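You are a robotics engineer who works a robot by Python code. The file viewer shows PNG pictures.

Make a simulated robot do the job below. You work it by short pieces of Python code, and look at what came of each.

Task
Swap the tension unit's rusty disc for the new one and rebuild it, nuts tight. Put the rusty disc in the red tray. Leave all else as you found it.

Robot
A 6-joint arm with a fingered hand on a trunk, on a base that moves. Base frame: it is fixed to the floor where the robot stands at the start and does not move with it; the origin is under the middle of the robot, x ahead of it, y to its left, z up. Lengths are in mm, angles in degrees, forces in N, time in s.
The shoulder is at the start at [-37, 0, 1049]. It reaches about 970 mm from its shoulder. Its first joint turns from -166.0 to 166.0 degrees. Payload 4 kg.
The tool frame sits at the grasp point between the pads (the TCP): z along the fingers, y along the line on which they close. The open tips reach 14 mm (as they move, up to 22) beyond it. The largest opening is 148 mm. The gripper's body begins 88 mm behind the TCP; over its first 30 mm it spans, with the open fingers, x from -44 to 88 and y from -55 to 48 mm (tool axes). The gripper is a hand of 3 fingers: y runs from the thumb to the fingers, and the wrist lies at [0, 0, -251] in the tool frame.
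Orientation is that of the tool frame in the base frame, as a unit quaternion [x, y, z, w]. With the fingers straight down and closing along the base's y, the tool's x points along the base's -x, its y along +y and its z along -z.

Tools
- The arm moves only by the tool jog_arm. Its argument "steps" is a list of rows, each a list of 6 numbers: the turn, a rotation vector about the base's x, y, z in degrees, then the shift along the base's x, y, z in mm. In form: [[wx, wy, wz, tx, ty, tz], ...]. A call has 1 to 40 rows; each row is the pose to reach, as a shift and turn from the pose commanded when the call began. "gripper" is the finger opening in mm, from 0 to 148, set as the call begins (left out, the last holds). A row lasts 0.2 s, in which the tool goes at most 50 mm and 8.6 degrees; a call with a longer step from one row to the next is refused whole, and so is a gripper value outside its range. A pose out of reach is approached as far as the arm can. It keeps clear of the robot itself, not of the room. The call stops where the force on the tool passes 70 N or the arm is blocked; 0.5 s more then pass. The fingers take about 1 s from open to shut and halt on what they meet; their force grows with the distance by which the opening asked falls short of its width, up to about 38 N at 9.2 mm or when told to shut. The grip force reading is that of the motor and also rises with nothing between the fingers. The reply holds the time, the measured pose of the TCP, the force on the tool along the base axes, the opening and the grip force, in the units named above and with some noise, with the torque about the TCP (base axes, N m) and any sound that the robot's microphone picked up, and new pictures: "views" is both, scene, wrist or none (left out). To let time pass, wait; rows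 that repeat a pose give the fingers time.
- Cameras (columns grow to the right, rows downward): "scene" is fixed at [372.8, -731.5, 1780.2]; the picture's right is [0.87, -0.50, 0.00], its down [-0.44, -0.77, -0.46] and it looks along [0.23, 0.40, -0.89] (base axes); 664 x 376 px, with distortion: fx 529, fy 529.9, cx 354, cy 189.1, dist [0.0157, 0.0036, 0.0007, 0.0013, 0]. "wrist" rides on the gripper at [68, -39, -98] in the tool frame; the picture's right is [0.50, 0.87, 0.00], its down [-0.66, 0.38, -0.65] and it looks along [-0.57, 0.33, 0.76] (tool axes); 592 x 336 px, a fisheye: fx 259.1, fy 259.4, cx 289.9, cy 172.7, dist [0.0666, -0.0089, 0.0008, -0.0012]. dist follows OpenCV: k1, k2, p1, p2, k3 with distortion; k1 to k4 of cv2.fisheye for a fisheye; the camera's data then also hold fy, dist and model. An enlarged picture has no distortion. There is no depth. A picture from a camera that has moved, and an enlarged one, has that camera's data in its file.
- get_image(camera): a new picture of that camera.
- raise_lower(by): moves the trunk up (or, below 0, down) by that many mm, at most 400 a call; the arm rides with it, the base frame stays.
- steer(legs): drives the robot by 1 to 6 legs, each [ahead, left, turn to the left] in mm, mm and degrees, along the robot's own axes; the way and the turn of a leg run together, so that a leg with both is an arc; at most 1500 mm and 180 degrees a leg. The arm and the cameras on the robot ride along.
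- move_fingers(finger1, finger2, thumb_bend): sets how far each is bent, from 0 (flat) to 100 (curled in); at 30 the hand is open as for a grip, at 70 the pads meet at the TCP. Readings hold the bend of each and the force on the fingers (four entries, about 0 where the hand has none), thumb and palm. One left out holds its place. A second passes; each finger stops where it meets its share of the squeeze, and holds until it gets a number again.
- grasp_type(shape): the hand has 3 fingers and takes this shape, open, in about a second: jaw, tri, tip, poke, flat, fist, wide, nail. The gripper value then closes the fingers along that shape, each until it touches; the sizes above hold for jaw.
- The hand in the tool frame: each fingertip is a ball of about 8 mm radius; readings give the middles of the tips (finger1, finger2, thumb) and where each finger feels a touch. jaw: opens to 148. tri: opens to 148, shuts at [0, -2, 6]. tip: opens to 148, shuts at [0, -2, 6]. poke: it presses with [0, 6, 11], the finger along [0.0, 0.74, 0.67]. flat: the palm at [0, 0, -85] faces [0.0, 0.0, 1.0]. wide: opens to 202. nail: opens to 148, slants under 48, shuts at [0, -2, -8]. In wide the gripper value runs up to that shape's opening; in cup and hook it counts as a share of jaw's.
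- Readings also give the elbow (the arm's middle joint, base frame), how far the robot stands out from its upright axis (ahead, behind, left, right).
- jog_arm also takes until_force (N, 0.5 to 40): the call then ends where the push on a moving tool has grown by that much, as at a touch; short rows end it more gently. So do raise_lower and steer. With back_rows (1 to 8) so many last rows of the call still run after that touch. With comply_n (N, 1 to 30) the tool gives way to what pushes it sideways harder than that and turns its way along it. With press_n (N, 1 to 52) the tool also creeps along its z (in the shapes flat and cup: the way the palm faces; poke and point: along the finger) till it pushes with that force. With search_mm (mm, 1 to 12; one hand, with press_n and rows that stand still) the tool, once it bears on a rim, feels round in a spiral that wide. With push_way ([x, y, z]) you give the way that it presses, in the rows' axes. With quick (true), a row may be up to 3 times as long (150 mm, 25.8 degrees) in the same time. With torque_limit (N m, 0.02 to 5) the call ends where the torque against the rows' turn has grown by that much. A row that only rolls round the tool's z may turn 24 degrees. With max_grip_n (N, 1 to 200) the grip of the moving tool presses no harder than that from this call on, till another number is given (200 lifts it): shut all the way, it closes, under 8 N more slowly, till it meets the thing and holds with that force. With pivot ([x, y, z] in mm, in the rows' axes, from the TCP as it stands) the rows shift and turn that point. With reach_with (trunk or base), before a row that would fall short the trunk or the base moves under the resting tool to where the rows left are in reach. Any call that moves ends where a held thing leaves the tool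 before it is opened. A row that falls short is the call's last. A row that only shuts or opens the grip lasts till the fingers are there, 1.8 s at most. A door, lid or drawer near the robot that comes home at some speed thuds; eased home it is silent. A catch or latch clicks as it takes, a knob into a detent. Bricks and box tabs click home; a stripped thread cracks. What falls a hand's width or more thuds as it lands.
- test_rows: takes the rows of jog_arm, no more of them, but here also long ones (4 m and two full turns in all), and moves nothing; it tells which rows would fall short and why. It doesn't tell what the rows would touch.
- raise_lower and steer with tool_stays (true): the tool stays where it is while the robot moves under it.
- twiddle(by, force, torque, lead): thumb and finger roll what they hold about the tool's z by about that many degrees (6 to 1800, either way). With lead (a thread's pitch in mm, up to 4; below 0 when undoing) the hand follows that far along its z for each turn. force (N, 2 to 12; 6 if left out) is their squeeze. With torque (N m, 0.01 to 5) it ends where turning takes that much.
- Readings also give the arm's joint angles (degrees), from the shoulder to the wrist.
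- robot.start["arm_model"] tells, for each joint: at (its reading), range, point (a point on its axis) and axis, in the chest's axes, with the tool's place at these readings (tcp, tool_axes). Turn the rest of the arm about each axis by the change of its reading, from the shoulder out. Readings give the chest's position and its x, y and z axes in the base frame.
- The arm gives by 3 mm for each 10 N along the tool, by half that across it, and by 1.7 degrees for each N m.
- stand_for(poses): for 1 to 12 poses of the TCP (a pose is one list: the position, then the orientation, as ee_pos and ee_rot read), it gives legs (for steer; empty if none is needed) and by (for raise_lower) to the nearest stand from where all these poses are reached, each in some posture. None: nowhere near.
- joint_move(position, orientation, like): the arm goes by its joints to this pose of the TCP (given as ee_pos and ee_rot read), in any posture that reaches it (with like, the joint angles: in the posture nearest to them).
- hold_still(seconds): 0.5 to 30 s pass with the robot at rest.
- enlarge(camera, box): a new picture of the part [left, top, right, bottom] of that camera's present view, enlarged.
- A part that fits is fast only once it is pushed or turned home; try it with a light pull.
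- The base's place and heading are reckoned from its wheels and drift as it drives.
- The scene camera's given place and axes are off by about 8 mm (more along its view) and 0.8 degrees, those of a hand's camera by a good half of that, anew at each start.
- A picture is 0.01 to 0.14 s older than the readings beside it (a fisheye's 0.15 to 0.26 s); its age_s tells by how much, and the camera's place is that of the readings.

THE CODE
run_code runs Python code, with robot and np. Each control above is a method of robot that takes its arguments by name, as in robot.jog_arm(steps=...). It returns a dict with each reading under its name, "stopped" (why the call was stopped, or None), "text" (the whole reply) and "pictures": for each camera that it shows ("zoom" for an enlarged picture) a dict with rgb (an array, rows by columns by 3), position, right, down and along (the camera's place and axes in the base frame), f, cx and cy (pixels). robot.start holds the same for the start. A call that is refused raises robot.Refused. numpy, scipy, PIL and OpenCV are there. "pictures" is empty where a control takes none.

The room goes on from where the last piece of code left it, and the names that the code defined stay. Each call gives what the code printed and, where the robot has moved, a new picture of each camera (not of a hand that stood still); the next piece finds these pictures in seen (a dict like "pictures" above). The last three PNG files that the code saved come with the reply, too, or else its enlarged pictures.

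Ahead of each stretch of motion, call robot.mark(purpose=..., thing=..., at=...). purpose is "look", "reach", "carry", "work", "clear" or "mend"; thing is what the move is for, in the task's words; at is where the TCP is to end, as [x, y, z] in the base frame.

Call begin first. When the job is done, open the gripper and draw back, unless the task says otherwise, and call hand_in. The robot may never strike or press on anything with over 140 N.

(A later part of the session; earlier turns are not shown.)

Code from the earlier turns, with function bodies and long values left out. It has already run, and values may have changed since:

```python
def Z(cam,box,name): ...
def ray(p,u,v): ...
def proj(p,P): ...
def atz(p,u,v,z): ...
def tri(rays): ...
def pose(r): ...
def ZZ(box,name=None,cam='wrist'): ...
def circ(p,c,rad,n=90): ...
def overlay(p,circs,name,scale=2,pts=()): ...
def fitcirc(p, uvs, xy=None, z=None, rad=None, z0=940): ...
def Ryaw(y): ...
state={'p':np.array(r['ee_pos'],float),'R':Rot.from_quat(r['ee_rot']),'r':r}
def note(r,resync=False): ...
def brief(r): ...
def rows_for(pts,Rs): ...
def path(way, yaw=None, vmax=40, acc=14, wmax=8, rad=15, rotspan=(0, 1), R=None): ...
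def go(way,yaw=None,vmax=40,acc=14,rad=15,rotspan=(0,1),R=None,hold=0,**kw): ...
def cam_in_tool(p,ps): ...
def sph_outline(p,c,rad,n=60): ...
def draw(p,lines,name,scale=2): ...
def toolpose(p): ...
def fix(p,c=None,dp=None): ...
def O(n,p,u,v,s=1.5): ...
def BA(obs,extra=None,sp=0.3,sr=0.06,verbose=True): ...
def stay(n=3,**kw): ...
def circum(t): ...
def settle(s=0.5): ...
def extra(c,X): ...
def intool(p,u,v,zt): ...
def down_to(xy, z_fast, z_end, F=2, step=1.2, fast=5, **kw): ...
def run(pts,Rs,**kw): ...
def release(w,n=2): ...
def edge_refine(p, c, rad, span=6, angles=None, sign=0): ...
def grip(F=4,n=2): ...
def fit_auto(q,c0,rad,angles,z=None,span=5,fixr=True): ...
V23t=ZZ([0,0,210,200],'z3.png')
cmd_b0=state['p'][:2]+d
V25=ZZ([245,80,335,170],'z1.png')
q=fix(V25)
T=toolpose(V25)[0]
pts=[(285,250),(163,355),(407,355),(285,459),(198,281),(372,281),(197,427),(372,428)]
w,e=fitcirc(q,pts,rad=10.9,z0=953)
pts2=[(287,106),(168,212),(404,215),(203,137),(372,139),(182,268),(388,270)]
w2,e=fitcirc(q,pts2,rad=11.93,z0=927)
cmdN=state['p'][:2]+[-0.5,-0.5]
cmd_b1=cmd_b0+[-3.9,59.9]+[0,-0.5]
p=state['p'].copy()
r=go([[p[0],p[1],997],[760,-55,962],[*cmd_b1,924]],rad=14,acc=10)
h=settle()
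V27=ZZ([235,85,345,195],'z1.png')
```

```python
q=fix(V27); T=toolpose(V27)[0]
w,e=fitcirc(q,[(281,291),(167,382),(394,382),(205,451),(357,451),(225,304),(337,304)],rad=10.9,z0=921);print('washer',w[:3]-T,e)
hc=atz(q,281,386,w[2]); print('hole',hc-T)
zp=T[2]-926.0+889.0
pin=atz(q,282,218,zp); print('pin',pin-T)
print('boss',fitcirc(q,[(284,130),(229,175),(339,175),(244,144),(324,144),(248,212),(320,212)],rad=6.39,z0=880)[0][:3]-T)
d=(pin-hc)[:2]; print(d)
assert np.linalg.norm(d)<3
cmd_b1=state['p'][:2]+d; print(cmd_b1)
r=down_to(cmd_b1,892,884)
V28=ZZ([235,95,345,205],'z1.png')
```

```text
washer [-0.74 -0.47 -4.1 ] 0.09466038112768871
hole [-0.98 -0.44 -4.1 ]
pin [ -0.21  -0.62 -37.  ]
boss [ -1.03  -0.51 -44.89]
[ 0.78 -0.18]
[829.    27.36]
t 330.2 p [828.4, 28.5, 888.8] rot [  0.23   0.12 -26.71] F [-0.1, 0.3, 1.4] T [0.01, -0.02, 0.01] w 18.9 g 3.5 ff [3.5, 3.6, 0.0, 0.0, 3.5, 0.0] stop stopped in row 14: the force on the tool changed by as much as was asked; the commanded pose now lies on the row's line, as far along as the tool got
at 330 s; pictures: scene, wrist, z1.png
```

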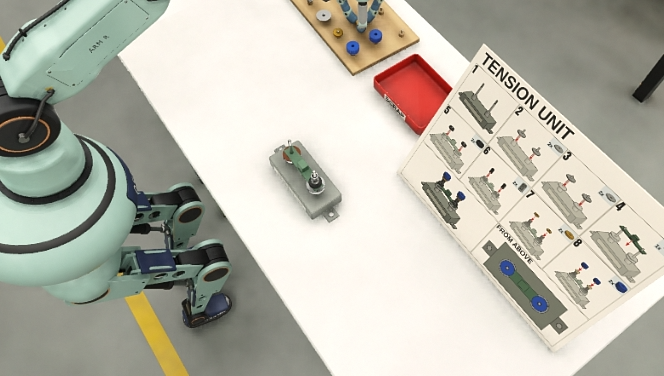

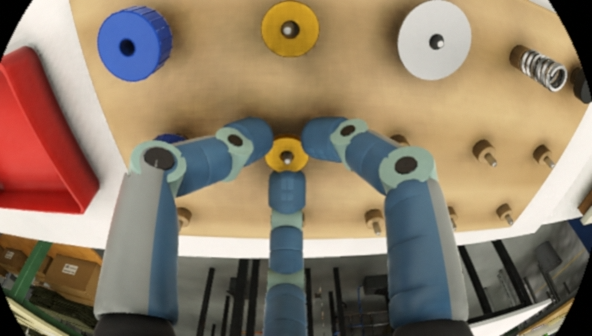

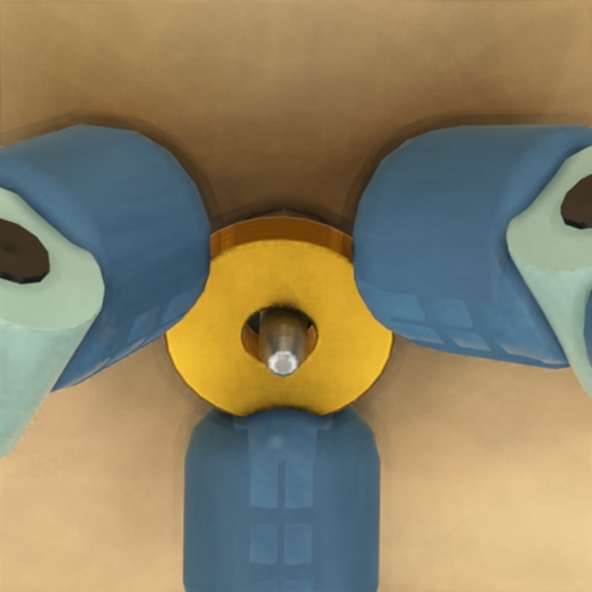

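```python
robot.mark(purpose='clear',thing='near washer on its peg',at=[*cmd_b1,935])
release(34)
robot.mark(purpose='reach',thing='near spring',at=[*cmdN,947])
p=state['p'].copy()
r=go([[p[0],p[1],940],[600,-240,996],[*cmdN,996],[*cmdN,947]],rad=18)
r=grip(4)
V29=ZZ([235,95,345,205],'z2.png'); print(toolpose(V29)[0])
assert 5<r['gripper_width']<13
cmd_b2=cmd_b1+[-3.9,59.9]+[-0.8,-0.8]
robot.mark(purpose='carry',thing='near spring to a peg',at=[*cmd_b2,900])
p=state['p'].copy()
r=go([[p[0],p[1],1004],[760,0,968],[*cmd_b2,932]],rad=14,acc=10)
h=settle(); brief(h)
V30=ZZ([235,85,345,195],'z1.png'); print(toolpose(V30)[0])
```

```text
t 331.3 p [828.4, 28.5, 888.4] rot [  0.23   0.12 -26.71] F [-0.2, 0.0, -0.2] T [0.02, -0.01, -0.01] w 34.8 g 0.0 ff [0.1, 0.0, 0.0, 0.0, 0.0, 0.1] stop None
t 334.9 p [542.1, -303.1, 947.0] rot [  0.23   0.12 -26.71] F [-0.3, -0.1, -1.3] T [0.0, -0.02, 0.01] w 34.8 g 0.1 ff [0.0, 0.2, 0.0, 0.1, 0.0, 0.0] stop None
t 336.5 p [542.5, -302.9, 947.1] rot [  0.23   0.12 -26.71] F [0.8, 0.8, -0.8] T [0.02, -0.01, -0.01] w 9.8 g 4.5 ff [4.3, 4.2, 0.1, 0.0, 3.4, 0.0] stop None
 tips [[11.3, 6.4, 5.8], [-11.6, 5.9, 5.8], [0.5, -13.4, 6.1]] centre (array([-0.01, -0.28]), np.float64(13.13335690986578)) touch [[6.4, 2.9, 5.7], [-5.0, 4.5, 5.1], [1.7, -7.3, 6.1]]
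[ 542.76 -304.    947.69]
t 340.4 p [825.0, 86.6, 931.0] rot [  0.23   0.12 -26.71] F [0.0, 0.8, -0.9] T [0.02, 0.0, 0.01] w 9.9 g 4.7 ff [4.3, 3.7, 0.1, 0.1, 3.3, 0.0] stop None
t 340.9 p [825.0, 86.6, 931.1] rot [  0.23   0.12 -26.71] F [0.0, -0.2, 0.6] T [0.02, -0.03, -0.02] w 9.9 g 3.8 ff [4.3, 3.7, 0.0, 0.1, 3.2, 0.1] stop None
[824.35  85.82 931.2 ]
at 341 s; pictures: scene, wrist, z2.png, z1.png
```

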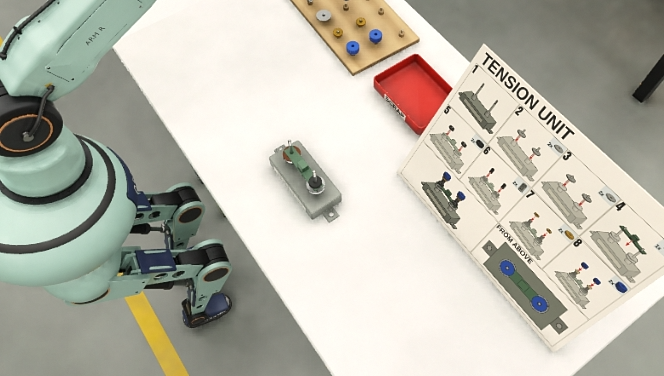

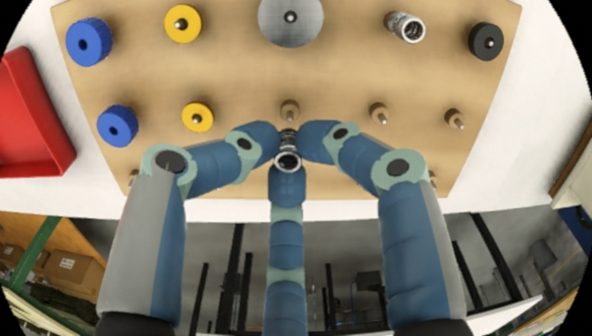

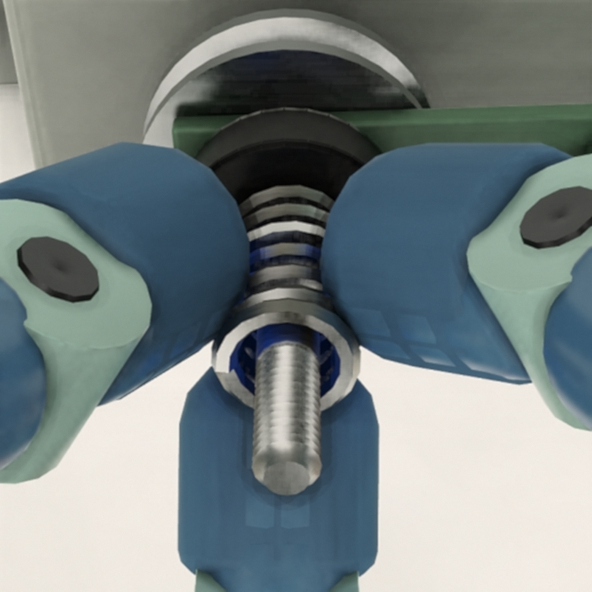

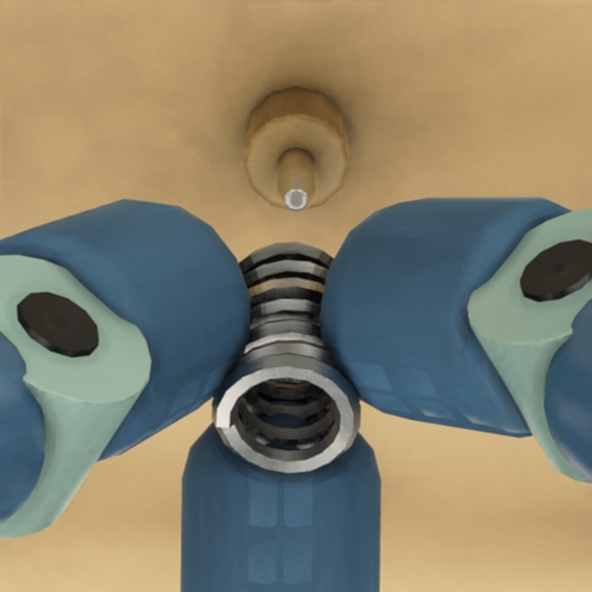

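```python
q=fix(V30); T=toolpose(V30)[0]
w,e=fitcirc(q,[(287,366),(216,418),(359,415),(287,474),(236,454),(339,454),(242,379),(332,379)],z=T[2]+1.5);print('spring top',w[:3]-T,w[3],e)
be=atz(q,288,243,T[2]-20.2)-T; print('bottom near edge',be, be[:2]+6.5*np.array([1,0.05]))
zp=T[2]-931.1+889.0
pin=atz(q,296,199,zp); print('pin',pin-T)
print('boss',fitcirc(q,[(297,113),(244,157),(350,157),(259,127),(335,127),(262,193),(332,193)],rad=6.39,z0=880)[0][:3]-T)
d=(pin-T)[:2]-0.5*((w[:3]-T)[:2]+be[:2]+6.5*np.array([1,0.05])); print(d)
assert np.linalg.norm(d)<3
cmd_b2=state['p'][:2]+d; print(cmd_b2)
r=down_to(cmd_b2,906,897)
V31=ZZ([235,95,345,205],'z1.png')
```

```text
spring top [-1.18  0.2   1.5 ] 6.400566856133949 0.2368327840679223
bottom near edge [ -7.07  -0.29 -20.2 ] [-0.57  0.03]
pin [  0.07   0.96 -42.1 ]
boss [  0.13   1.06 -51.82]
[0.95 0.84]
[825.25  87.3 ]
t 344.0 p [824.8, 87.9, 901.0] rot [  0.23   0.12 -26.71] F [-0.3, -0.2, 1.7] T [0.01, 0.01, 0.02] w 9.3 g 3.2 ff [4.0, 3.0, 0.0, 0.0, 2.9, 0.0] stop stopped in row 13: the force on the tool changed by as much as was asked; the commanded pose now lies on the row's line, as far along as the tool got
at 344 s; pictures: scene, wrist, z1.png
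```

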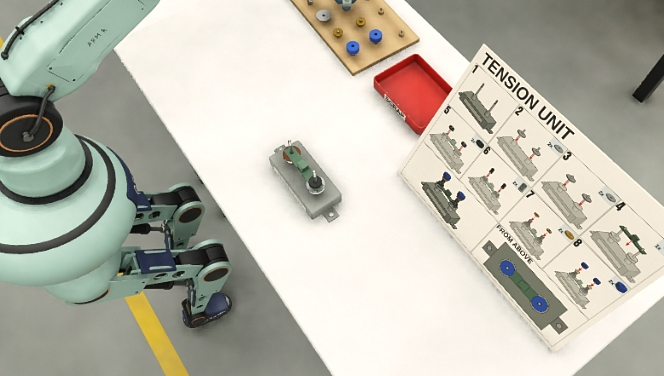

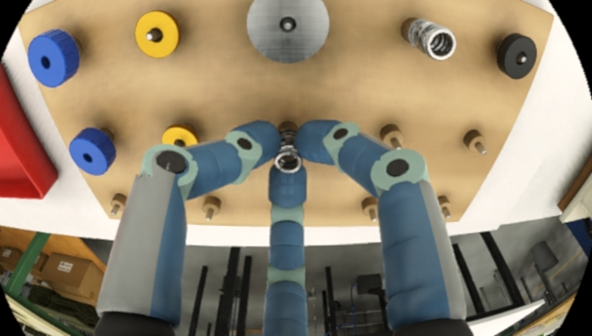

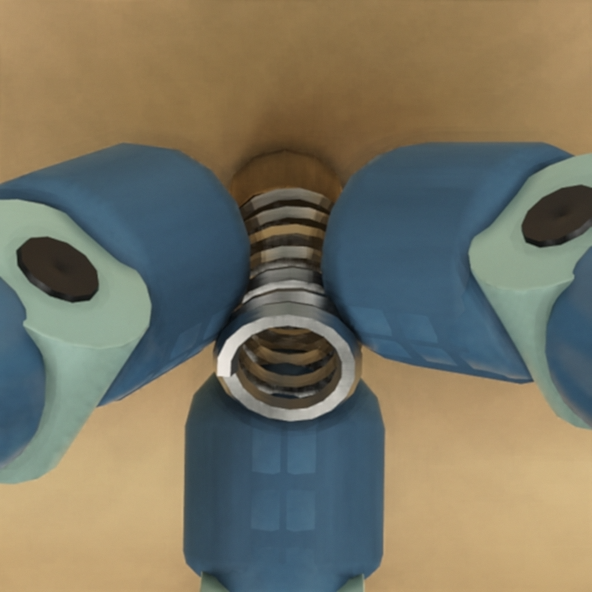

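```python
robot.mark(purpose='clear',thing='near spring on its peg',at=[*cmd_b2,945])
release(38)
robot.mark(purpose='reach',thing='near black spacer',at=[*cmdN,931.5])
p=state['p'].copy()
r=go([[p[0],p[1],950],[600,-225,996],[*cmdN,996],[*cmdN,945]],rad=18,yaw=6.3,rotspan=(0.1,0.85))
h=settle(); brief(h)
V32=ZZ([235,75,345,195],'z1.png'); print(toolpose(V32)[0])
```

```text
t 345.4 p [824.9, 87.9, 900.7] rot [  0.23   0.12 -26.71] F [-1.3, 0.5, 0.1] T [-0.01, 0.01, 0.0] w 37.1 g 0.0 ff [0.0, 0.0, 0.0, 0.1, 0.1, 0.1] stop None
t 349.2 p [540.7, -302.8, 943.0] rot [ 0.23 -0.11  6.54] F [0.3, -0.2, 0.5] T [0.02, 0.01, 0.01] w 37.1 g 0.0 ff [0.0, 0.0, 0.1, 0.0, 0.0, 0.0] stop None
t 349.7 p [540.7, -302.5, 943.3] rot [ 0.11 -0.11  6.54] F [0.2, -0.2, -0.6] T [0.01, 0.0, 0.0] w 37.1 g 0.1 ff [0.0, 0.1, 0.0, 0.0, 0.0, 0.0] stop None
[ 541.49 -302.8   944.39]
at 350 s; pictures: scene, wrist, z1.png
```

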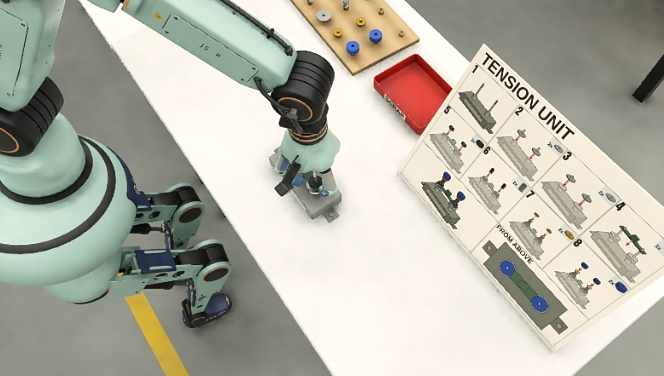

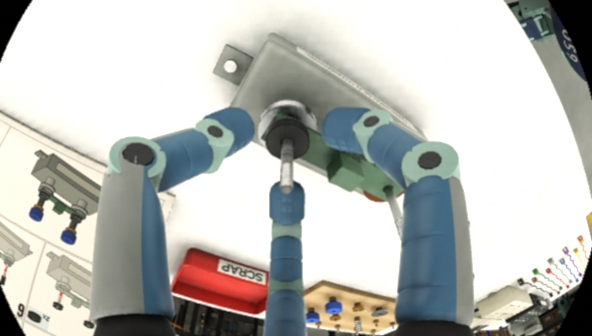

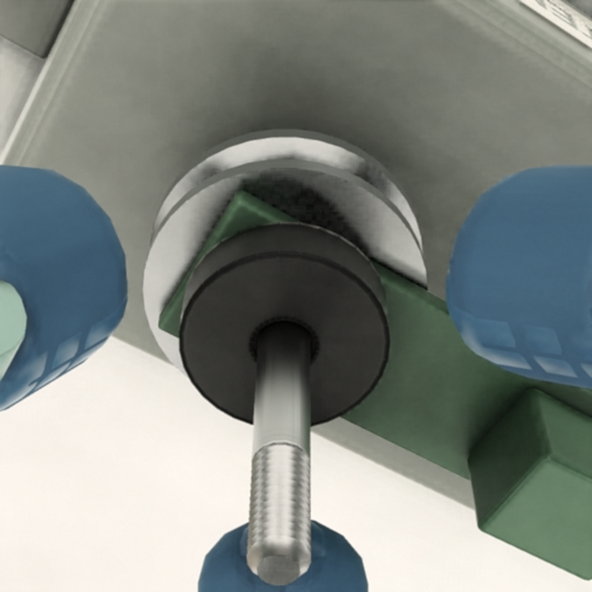

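```python
q=fix(V32); T=toolpose(V32)[0]
pts=[(285,251),(180,335),(390,335),(212,275),(358,275),(222,412),(345,413)]
w,e=fitcirc(q,pts,rad=11.93,z0=927);print('spacer top',w[:3]-T,e)
for dz in (18.5,19.5,20.5): print('tip',atz(q,278,569,T[2]+dz)-T)
zt=926.9-(w[2]-T[2]); print('TCP z by picture',zt)
```

```text
spacer top [ -0.01  -0.31 -16.28] 0.15726650730402625
tip [ 0.71 -0.01 18.5 ]
tip [-0.1  -0.59 19.5 ]
tip [-0.91 -1.18 20.5 ]
TCP z by picture 943.1800154502761
at 350 s; pictures: none, as the robot has not moved
```

```python
state['p'][2]=943.2
cmdN=state['p'][:2]+[0.2,-0.5]
r=go([[*cmdN,931.0]],vmax=8,acc=5)
r=grip(4)
V33=ZZ([235,95,345,205],'z2.png'); print(toolpose(V33)[0])
assert 17<r['gripper_width']<24
cmd_b3=cmd_b2+[-3.9,59.9]+[0,0]
robot.mark(purpose='carry',thing='near spacer to a peg',at=[*cmd_b3,892])
def lift_go(zslow,way,step=8,**kw):
    # slow straight lift along the post flowing into the carry
    p=state['p'].copy(); R=state['R']
    zs=list(np.arange(p[2]+3,zslow,step)); pts=[np.array([p[0],p[1],z]) for z in zs]
    state['p']=pts[-1]
    yaw=kw.pop('yaw',None)
    p2,R2=path(way,yaw,40,10,8,14,(0.1,0.9))
    state['p']=p
    return run(pts+p2,[R]*len(pts)+R2,**kw)
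p=state['p'].copy()
r=lift_go(972,[[p[0],p[1],999],[755,55,968],[*cmd_b3,929]],yaw=-27)
h=settle(); brief(h)
V34=ZZ([235,85,345,195],'z1.png'); print(toolpose(V34)[0])
```

```text
t 350.6 p [541.2, -303.1, 931.9] rot [ 0.11 -0.11  6.54] F [-0.5, -0.2, -0.6] T [0.02, 0.03, 0.01] w 37.1 g 0.1 ff [0.0, 0.1, 0.0, 0.1, 0.1, 0.1] stop None
t 351.8 p [541.2, -303.0, 932.1] rot [ 0.11 -0.11  6.54] F [0.4, 0.2, -0.1] T [-0.02, -0.02, 0.03] w 20.2 g 3.8 ff [4.2, 4.5, 0.1, 0.0, 3.3, 0.0] stop None
 tips [[14.8, 9.7, 5.6], [-15.7, 9.3, 5.3], [0.3, -18.6, 5.8]] centre (array([-0.32, -0.42]), np.float64(18.192862520141137)) touch [[9.7, 6.6, 6.2], [-10.5, 6.0, 5.8], [-0.8, -12.3, 6.0]]
[ 542.05 -303.85  932.86]
t 356.8 p [822.2, 146.9, 930.5] rot [  0.    -0.12 -26.71] F [0.0, -0.5, 0.2] T [0.0, 0.01, 0.0] w 20.5 g 4.2 ff [3.8, 4.3, 0.0, 0.1, 3.6, 0.0] stop None
t 357.3 p [822.3, 146.8, 930.5] rot [  0.    -0.12 -26.71] F [0.5, 0.8, 0.1] T [-0.04, 0.01, 0.01] w 20.5 g 4.0 ff [3.8, 4.3, 0.0, 0.1, 3.6, 0.0] stop None
[822.49 147.69 930.43]
at 357 s; pictures: scene, wrist, z2.png, z1.png
```

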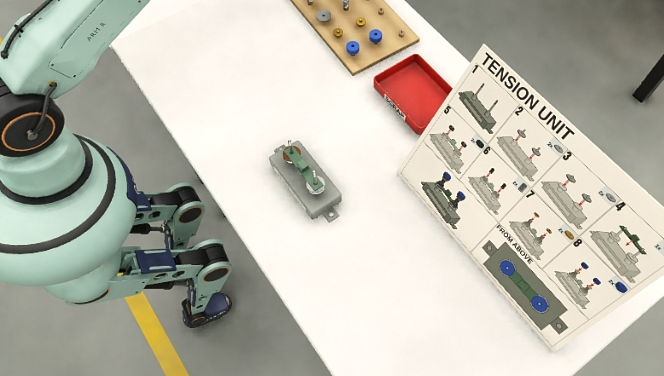

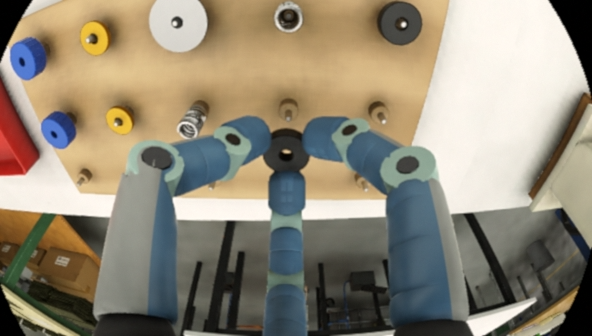

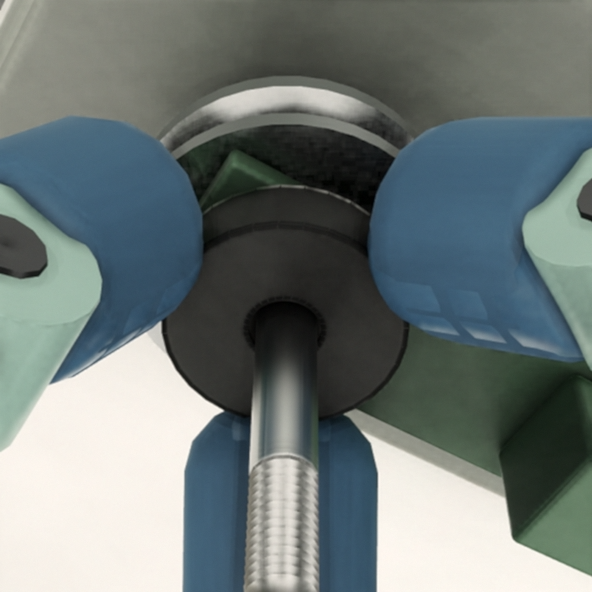

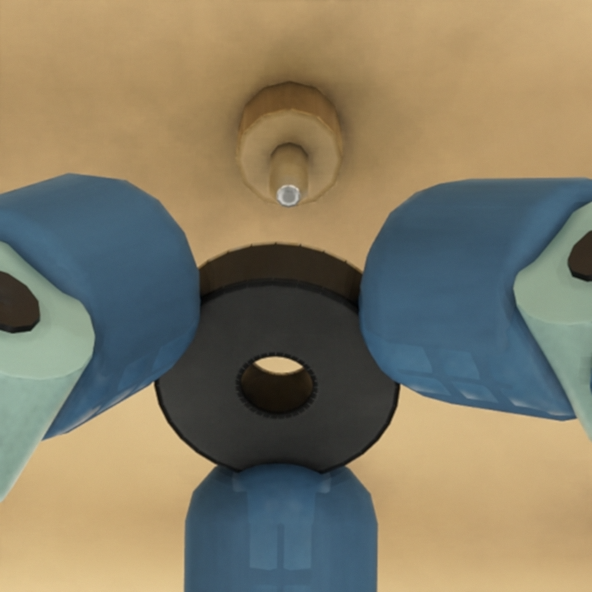

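```python
q=fix(V34); T=toolpose(V34)[0]
w,e=fitcirc(q,[(277,278),(155,381),(400,383),(198,457),(355,459),(208,296),(350,297)],rad=11.93,z0=925);print('spacer',w[:3]-T,e)
hc=atz(q,277,385,w[2]); print('hole',hc-T)
zp=T[2]-930.4+889.0
pin=atz(q,288,195,zp); print('pin',pin-T)
print('boss',fitcirc(q,[(290,109),(237,153),(343,153),(252,123),(329,123),(255,189),(326,189)],rad=6.39,z0=880)[0][:3]-T)
d=(pin-hc)[:2]; print(d)
assert np.linalg.norm(d)<3
cmd_b3=state['p'][:2]+d; print(cmd_b3)
r=down_to(cmd_b3,896,887.5)
V35=ZZ([235,95,345,205],'z1.png')
S2=ZZ([265,125,340,200],'z2.png','scene')
```

```text
spacer [-1.09 -0.78 -4.03] 0.2458700205859472
hole [-1.12 -0.85 -4.03]
pin [ -0.6   -0.12 -41.4 ]
boss [ -0.27   0.08 -51.51]
[0.52 0.72]
[821.87 147.93]
t 360.5 p [821.9, 149.3, 892.3] rot [  0.    -0.23 -26.71] F [-0.2, 0.1, 1.0] T [-0.01, 0.06, 0.02] w 20.2 g 4.1 ff [3.6, 4.8, 0.0, 0.0, 4.3, 0.0] stop stopped in row 14: the force on the tool changed by as much as was asked; the commanded pose now lies on the row's line, as far along as the tool got
at 360 s; pictures: scene, wrist, z1.png, z2.png
```

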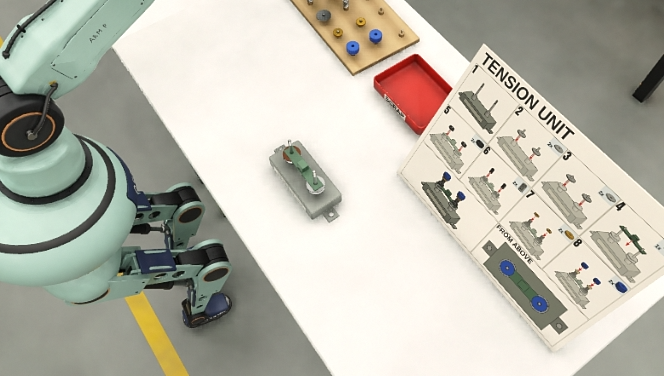

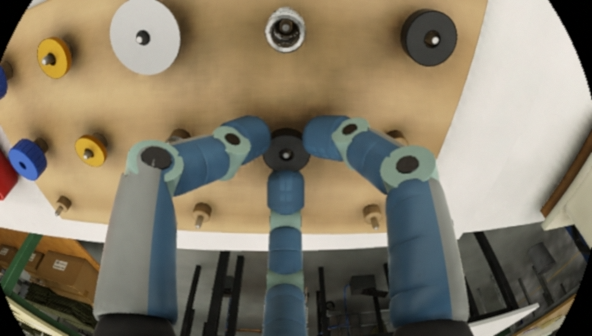

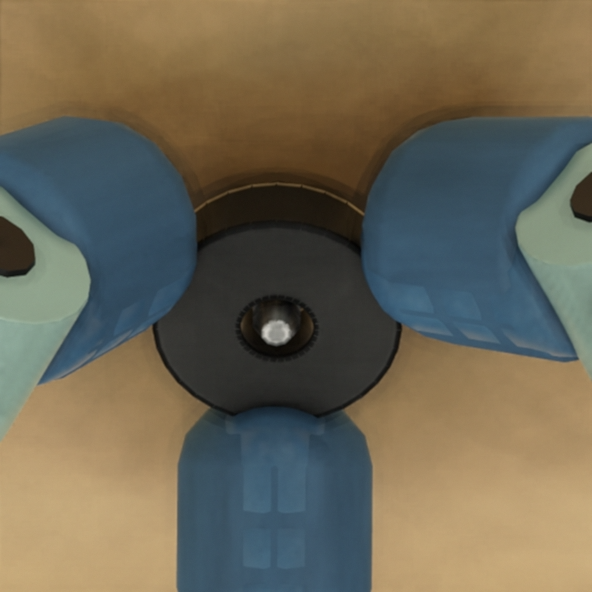

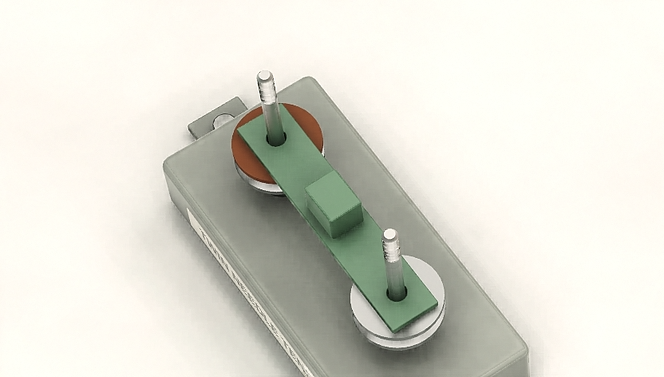

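```python
cmdK=cmdN+[-4.4,39.75]+[2.0,0.2]
robot.mark(purpose='clear',thing='near spacer on its peg',at=[*cmd_b3,940])
release(34)
robot.mark(purpose='reach',thing='green bar',at=[*cmdK,935])
p=state['p'].copy()
r=go([[p[0],p[1],950],[600,-180,1000],[*cmdK,1000],[*cmdK,982]],rad=18,yaw=-83.7,rotspan=(0.1,0.85))
h=settle(); brief(h)
V36=ZZ([200,10,390,200],'z1.png'); print(toolpose(V36)[0])
```

```text
t 361.6 p [821.9, 149.3, 891.9] rot [  0.    -0.12 -26.71] F [0.4, -0.4, -0.8] T [0.0, 0.0, -0.01] w 32.8 g 0.1 ff [0.0, 0.0, 0.0, 0.0, 0.0, 0.1] stop None
t 365.3 p [539.7, -264.6, 982.5] rot [  0.25   0.13 -83.68] F [0.0, -0.1, -0.7] T [-0.01, 0.03, 0.02] w 33.3 g 0.0 ff [0.0, 0.0, 0.0, 0.1, 0.0, 0.0] stop None
t 365.8 p [539.9, -264.2, 981.1] rot [  0.13   0.   -83.68] F [-0.6, -0.1, 0.9] T [-0.03, -0.01, 0.02] w 33.3 g 0.0 ff [0.0, 0.0, 0.0, 0.1, 0.0, 0.0] stop None
[ 539.55 -264.64  980.68]
at 366 s; pictures: scene, wrist, z1.png
```

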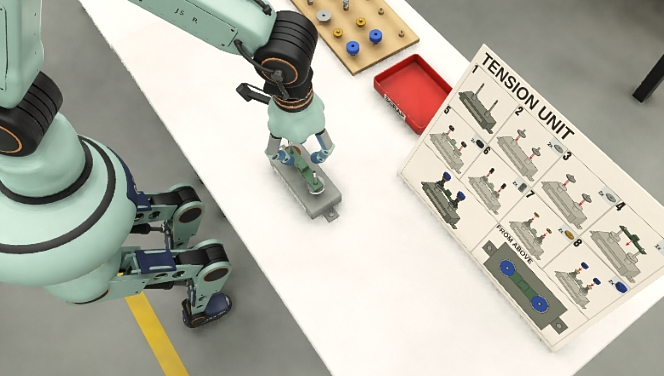

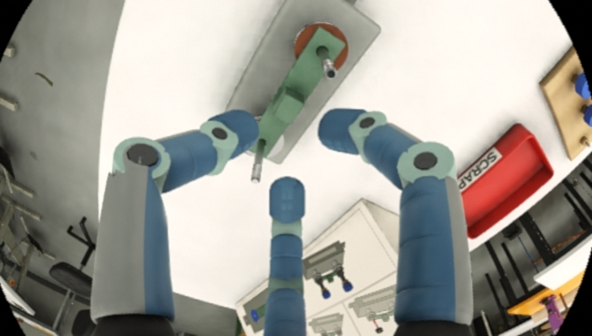

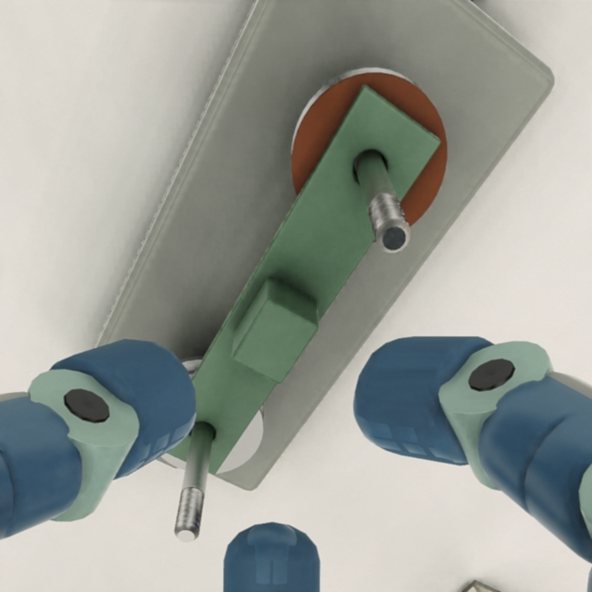

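```python
V36a=ZZ([290,15,360,85],'z1.png'); V36b=ZZ([235,125,300,190],'z2.png'); V36k=ZZ([260,75,320,135],'z3.png')
```

```text
at 366 s; pictures: z1.png, z2.png, z3.png
```

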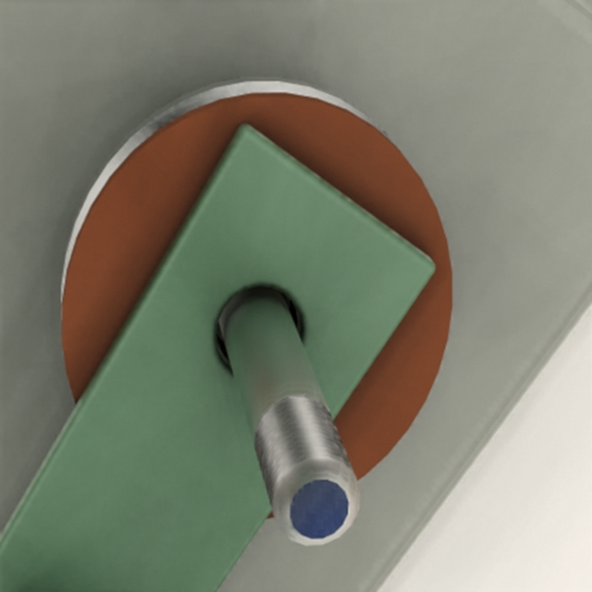

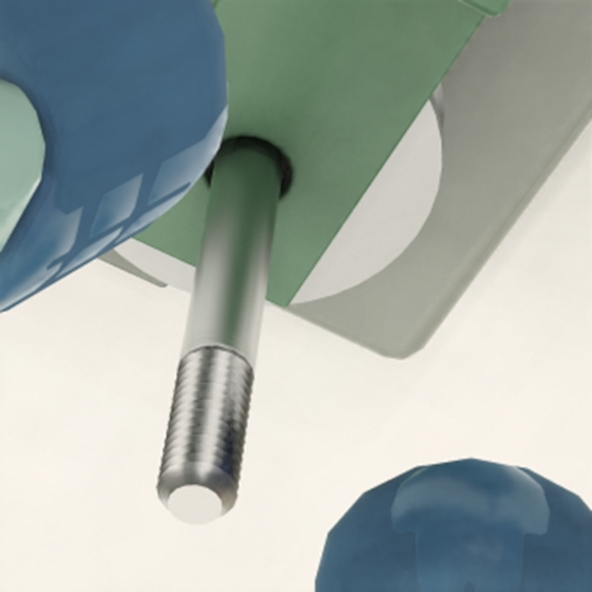

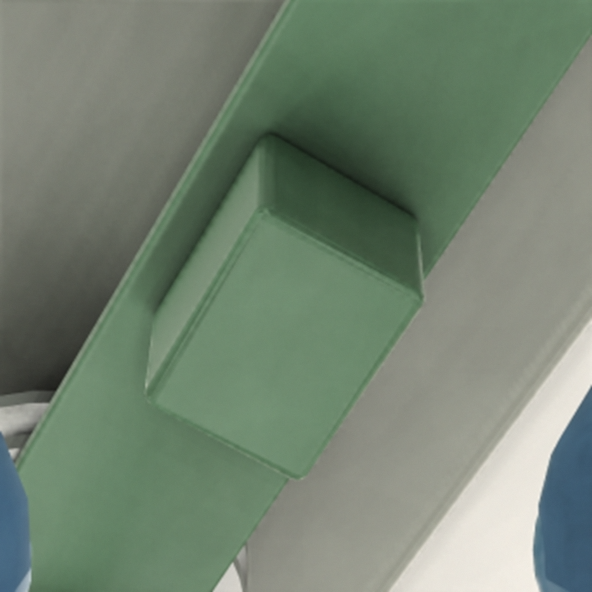

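```python
T=toolpose(V36)[0]
qa,qb,qk=fix(V36a),fix(V36b),fix(V36k)
for dz in (-17,-18,-19):
    a=atz(qa,319,509,T[2]+dz)-T;b=atz(qb,195,504,T[2]+dz)-T
    print(dz,a,b,np.linalg.norm(a-b),np.degrees(np.arctan2(*(a-b)[1::-1])))
for dz in (-46,-47,-48):
    K=np.array([atz(qk,*uv,T[2]+dz)-T for uv in [(262,209),(424,299),(303,481),(144,398)]]);print(dz,K.mean(0),np.linalg.norm(np.diff(np.r_[K,K[:1]],axis=0),axis=1))
print('bar hole',fitcirc(qa,[(262,284),(215,335),(305,325),(230,298),(293,296),(224,365)],z=T[2]-61)[0]-[*T,0])
print('bar hole N',fitcirc(qb,[(243,135),(292,175),(205,178),(222,141),(275,148),(284,195)],z=T[2]-61)[0]-[*T,0])
print('corners',atz(qa,243,123,T[2]-61)-T,atz(qa,436,265,T[2]-61)-T,atz(qb,287,306,T[2]-61)-T)
print('rust',fitcirc(qa,[(62,315),(260,93),(452,290),(400,440),(110,190),(400,150),(75,400)],rad=17,z0=917)[0]-[*T,0])
```

```text
-17 [ -7.12  42.51 -17.  ] [  1.04 -34.78 -17.  ] 77.72093310183877 96.02797757897793
-18 [ -6.79  42.33 -18.  ] [  1.44 -35.63 -18.  ] 78.39625907406203 96.02797757897791
-19 [ -6.45  42.15 -19.  ] [  1.85 -36.49 -19.  ] 79.07158504628529 96.02797757897788
-46 [ -2.88   3.66 -46.  ] [13.03 16.79 13.37 16.7 ]
-47 [ -2.59   3.24 -47.  ] [13.12 16.91 13.46 16.81]
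-48 [ -2.29   2.83 -48.  ] [13.21 17.03 13.55 16.93]
bar hole [ -6.48  42.29 -61.     3.82]
bar hole N [  1.79 -36.31 -61.     3.8 ]
corners [-17.86  52.95 -61.  ] [  1.67  54.99 -61.  ] [ 12.57 -46.36 -61.  ]
rust [ -5.87  41.98 -66.51  17.  ]
at 366 s; pictures: none, as the robot has not moved
```

```python
state['p'][2]=982.5
cmdK=state['p'][:2]+[0.1,2.4]
POST={'F':state['p'][:2]+[-6.0,41.9],'N':state['p'][:2]+[2.4,-37.7]}; print(POST,cmdK)
r=go([[*cmdK,970],[*cmdK,935.6]],vmax=10,acc=5)
r=grip(6)
h=settle(); brief(h)
V37=ZZ([220,50,380,220],'z1.png'); print(toolpose(V37)[0])
V37a=ZZ([300,50,370,120],'z2.png'); V37b=ZZ([225,160,295,230],'z3.png')
```

```text
{'F': array([ 533.1 , -222.05]), 'N': array([ 541.5 , -301.65])} [ 539.2  -261.55]
t 367.5 p [540.0, -260.8, 935.3] rot [  0.13   0.   -83.68] F [-0.5, 0.6, -0.6] T [-0.03, 0.01, 0.0] w 33.3 g 0.1 ff [0.0, 0.0, 0.0, 0.0, 0.0, 0.1] stop None
t 368.9 p [540.0, -261.0, 935.2] rot [  0.13   0.   -83.68] F [-0.5, 0.6, 1.2] T [-0.03, -0.01, 0.04] w 17.3 g 4.2 ff [3.2, 3.8, 0.0, 0.0, 3.2, 0.1] stop None
 tips [[14.1, 8.2, 6.2], [-16.3, 8.5, 6.3], [0.1, -14.8, 4.9]] centre (array([-1.17,  1.73]), np.float64(16.5794176053199)) touch [[8.5, 5.0, 6.7], [-9.4, 5.8, 6.0], [-0.3, -9.1, 5.0]]
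t 369.4 p [540.0, -261.1, 935.2] rot [  0.13   0.   -83.68] F [0.2, -0.2, 1.4] T [0.0, 0.01, 0.0] w 17.3 g 4.4 ff [3.2, 3.8, 0.0, 0.0, 3.1, 0.0] stop None
[ 539.9  -261.57  935.56]
at 369 s; pictures: scene, wrist, z1.png, z2.png, z3.png
```

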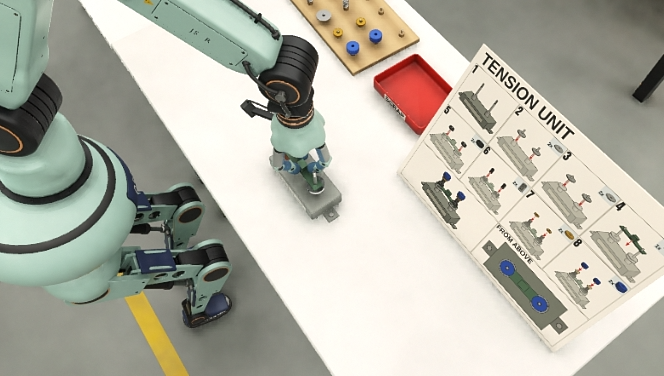

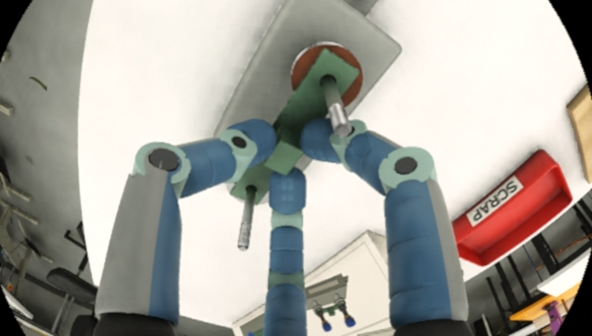

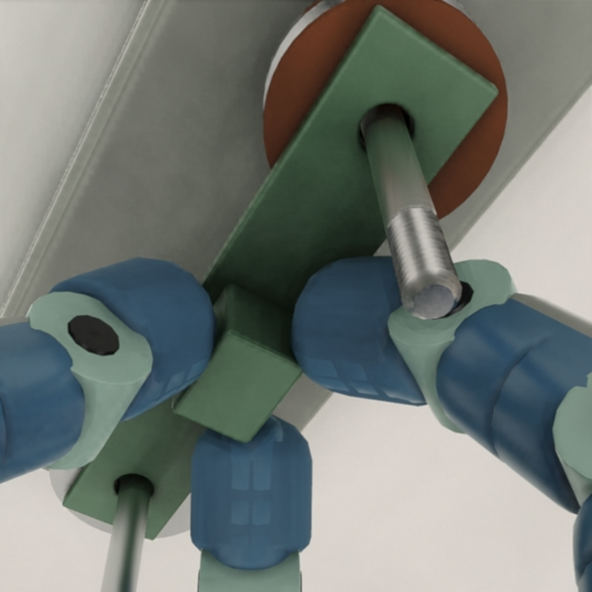

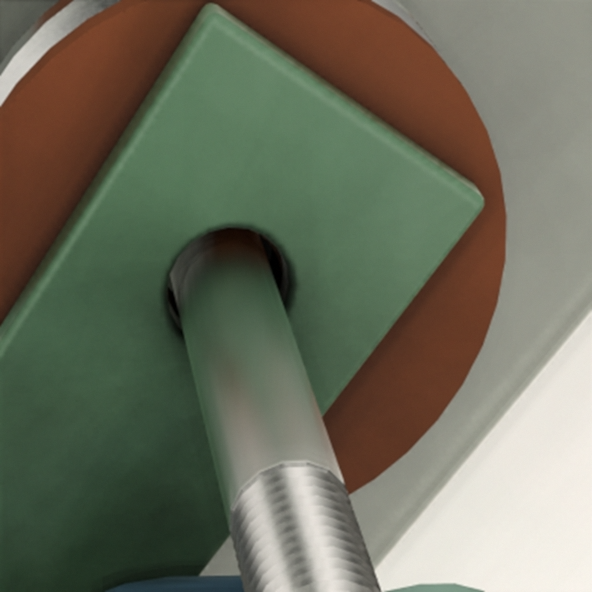

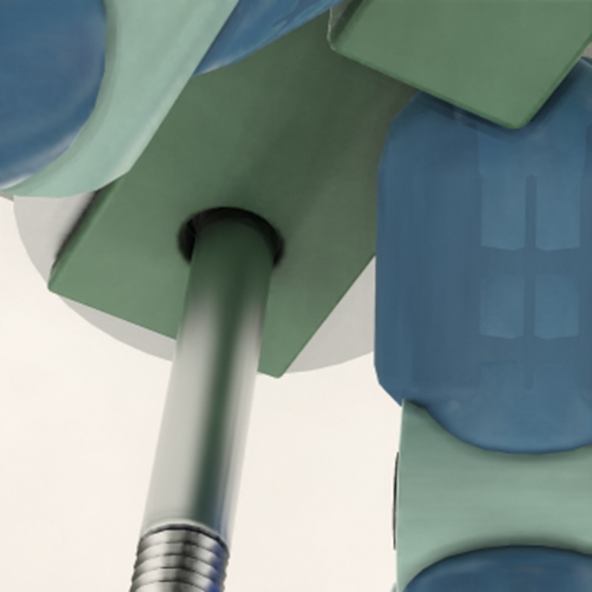

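```python
robot.mark(purpose='carry',thing='green bar off the posts to the bench',at=[640,-130,881])
p=state['p'].copy()
pts=[np.array([p[0],p[1],z]) for z in [937.5]+list(np.arange(941,994,5))]
r=run(pts,[state['R']]*len(pts),until_force=4)
h=settle(); brief(h)
V38=ZZ([220,30,380,220],'z1.png'); print(toolpose(V38)[0])
V38a=ZZ([295,45,365,115],'z2.png'); V38b=ZZ([220,155,290,225],'z3.png')
```

```text
t 372.2 p [538.4, -261.1, 991.1] rot [  0.13   0.   -83.68] F [-0.7, 0.1, -0.3] T [0.02, -0.01, 0.0] w 16.3 g 5.9 ff [4.7, 5.3, 0.0, 0.0, 4.9, 0.1] stop None
t 372.7 p [538.4, -261.1, 990.8] rot [  0.13   0.   -83.68] F [0.8, -1.3, -1.0] T [0.01, -0.01, -0.01] w 16.3 g 6.2 ff [4.7, 5.3, 0.0, 0.0, 4.9, 0.0] stop None
[ 538.41 -260.68  989.91]
at 373 s; pictures: scene, wrist, z1.png, z2.png, z3.png
```

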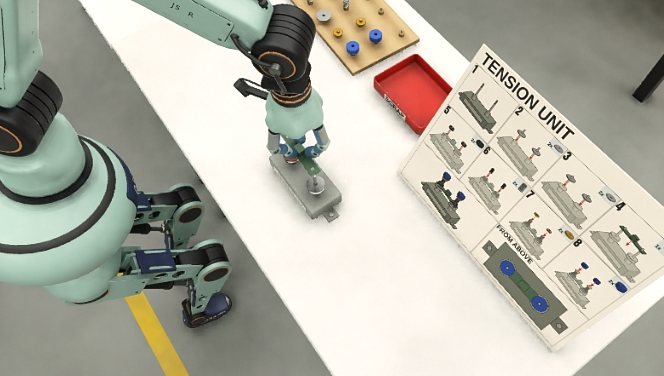

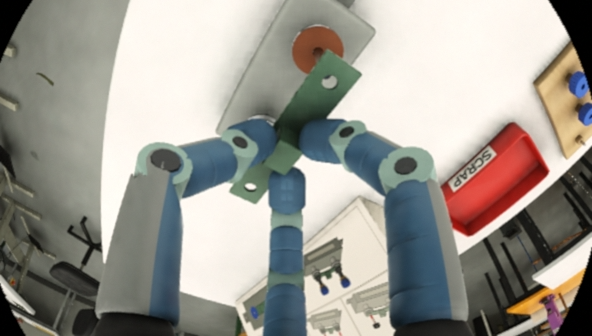

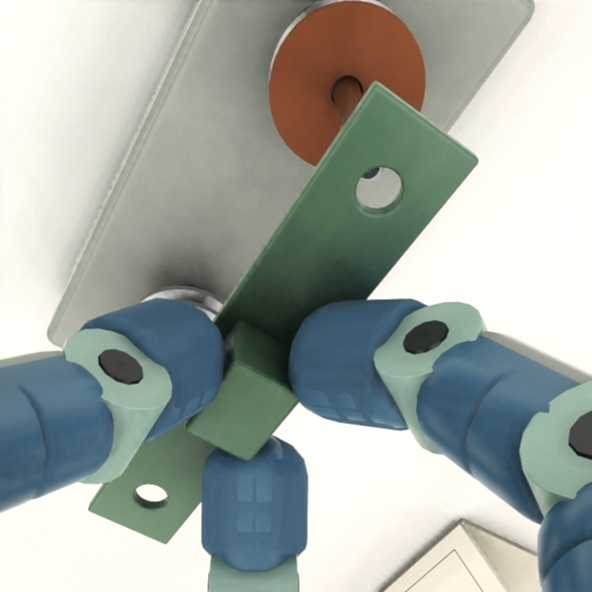

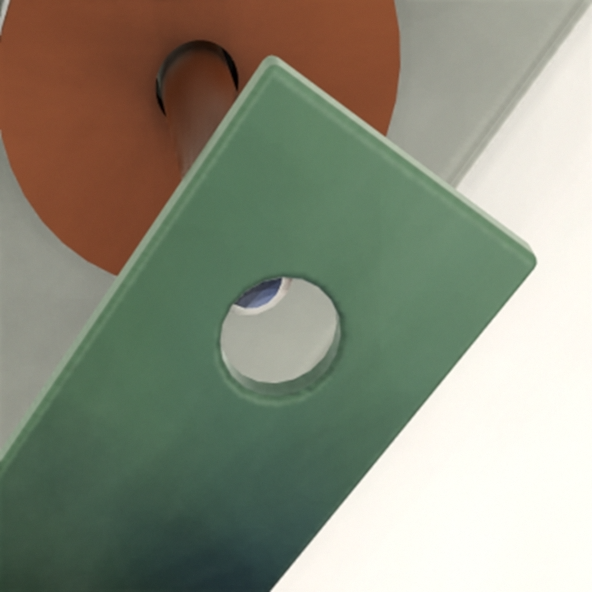

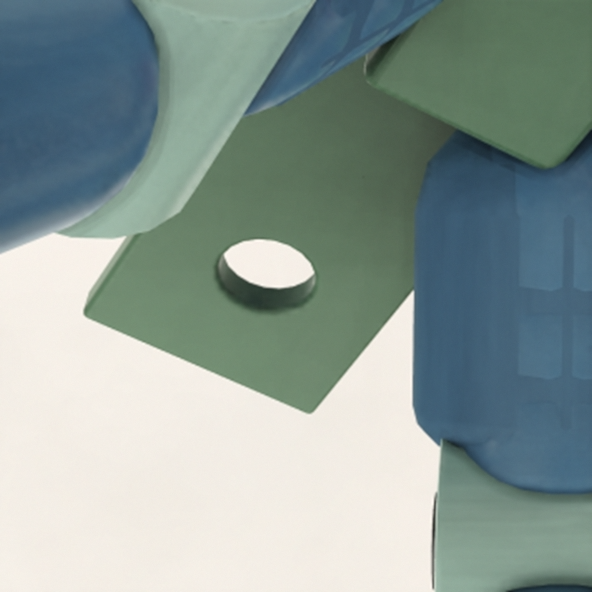

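```python
cmdB=np.array([640.,-130.])
p=state['p'].copy()
r=go([[p[0]+45,p[1]+30,994],[*cmdB,945],[*cmdB,892]],rad=30,acc=10,vmax=35)
r=down_to(cmdB,887,872)
V39=ZZ([220,30,380,220],'z1.png'); print(toolpose(V39)[0])
```

```text
t 374.9 p [640.2, -128.9, 890.3] rot [  0.     0.13 -83.68] F [1.2, 0.6, -0.5] T [0.0, 0.01, 0.01] w 16.5 g 4.0 ff [3.0, 3.8, 0.1, 0.1, 3.8, 0.1] stop None
t 377.6 p [639.7, -128.9, 879.0] rot [  0.13   0.   -83.68] F [-0.2, 0.1, 0.9] T [0.05, 0.0, 0.02] w 16.7 g 4.3 ff [3.2, 3.5, 0.0, 0.0, 3.9, 0.0] stop stopped in row 11: the force on the tool changed by as much as was asked; the commanded pose now lies on the row's line, as far along as the tool got
[ 639.5  -130.41  879.04]
at 378 s; pictures: scene, wrist, z1.png
```

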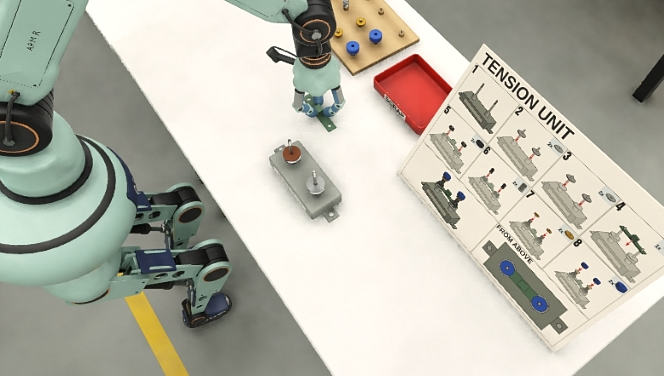

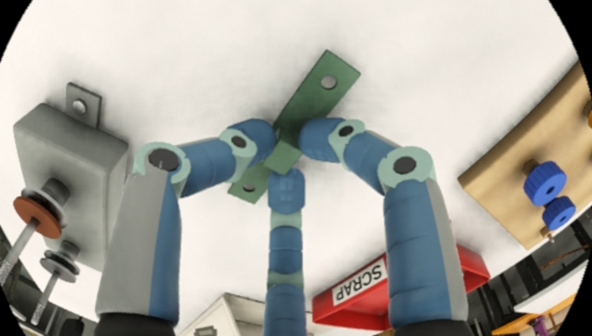

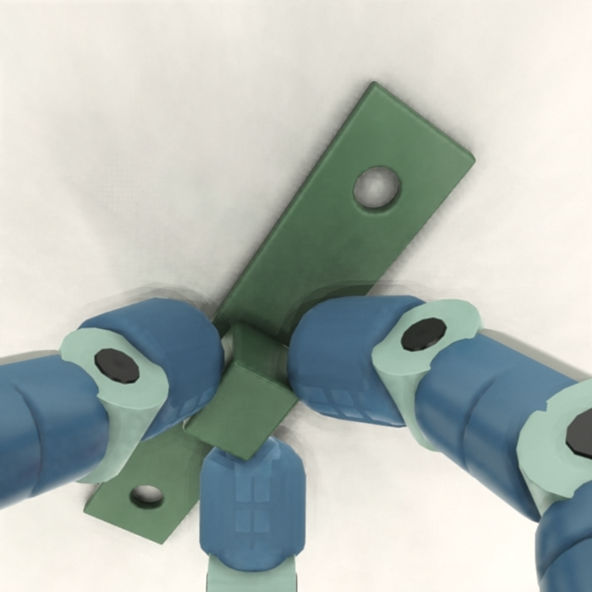

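```python
V39d=ZZ([12,172,78,245],'z1.png'); V39t=ZZ([305,230,500,336],'z2.png'); S3=ZZ([268,132,318,178],'z3.png','scene')
```

```text
at 378 s; pictures: z1.png, z2.png, z3.png
```

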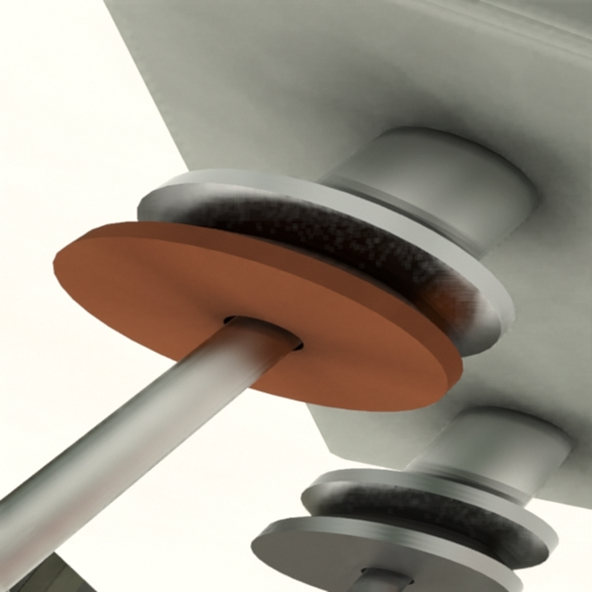

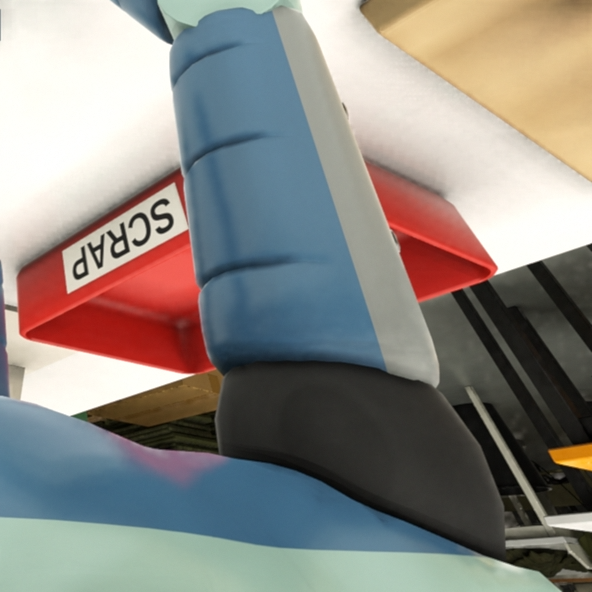

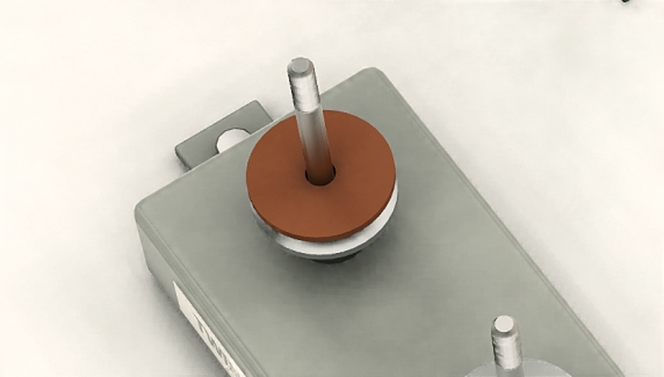

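```python
q=fix(V39d)
top=[(54,268),(90,238),(160,236),(250,254),(350,293),(420,338),(447,385),(400,411),(310,404),(150,350),(80,305)]
w,e=fitcirc(q,top,rad=17,z0=917); print('rust top',w,e)
print('rust rim bottom',fitcirc(q,[(110,223),(170,223),(260,240),(360,277),(435,325),(463,365)],xy=w[:2],z0=914))
print('low rim top',fitcirc(q,[(137,212),(175,185),(240,182),(330,200),(420,238),(485,287),(500,330)],xy=w[:2],z0=908))
print('low rim bottom',fitcirc(q,[(190,171),(250,170),(340,187),(430,224),(497,275),(515,312)],xy=w[:2],z0=906))
A=tri([ray(fix(V39t),20,338),ray(fix(V23t),28,371)]);B=tri([ray(fix(V39t),195,372),ray(fix(V23t),232,556)]);print(A,B)
zr=A[0][2]
print(atz(fix(V39t),495,270,zr),atz(fix(V23t),345,355,zr))
for xy in [(815,-170),(820,-185)]:
    for z in (880,935):
        print(xy,z,robot.test_rows(steps=[[0,0,0,*(np.array([*xy,z])-state['p'])]])['text'].split('\n')[0])
```

```text
rust top [ 533.89 -220.22  917.62   17.  ] 0.549176077991838
rust rim bottom (array([ 533.89, -220.22,  915.56,   16.53]), np.float64(0.14267877556448383))
low rim top (array([ 533.89, -220.22,  909.49,   16.61]), np.float64(0.5570048548264701))
low rim bottom (array([ 533.89, -220.22,  907.43,   16.23]), np.float64(0.32037619339909185))
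(array([ 783.93, -278.62,  891.3 ]), [np.float64(1.860491796330629), np.float64(1.8604917963306935)]) (array([ 900.11, -269.54,  889.95]), [np.float64(0.17454878232430943), np.float64(0.17454878232417606)])
[ 877.77 -116.29  891.3 ] [ 768.   -127.35  891.3 ]
(815, -170) 880 every row is in reach
(815, -170) 935 every row is in reach
(820, -185) 880 every row is in reach
(820, -185) 935 every row is in reach
at 378 s; pictures: scene, wrist
```

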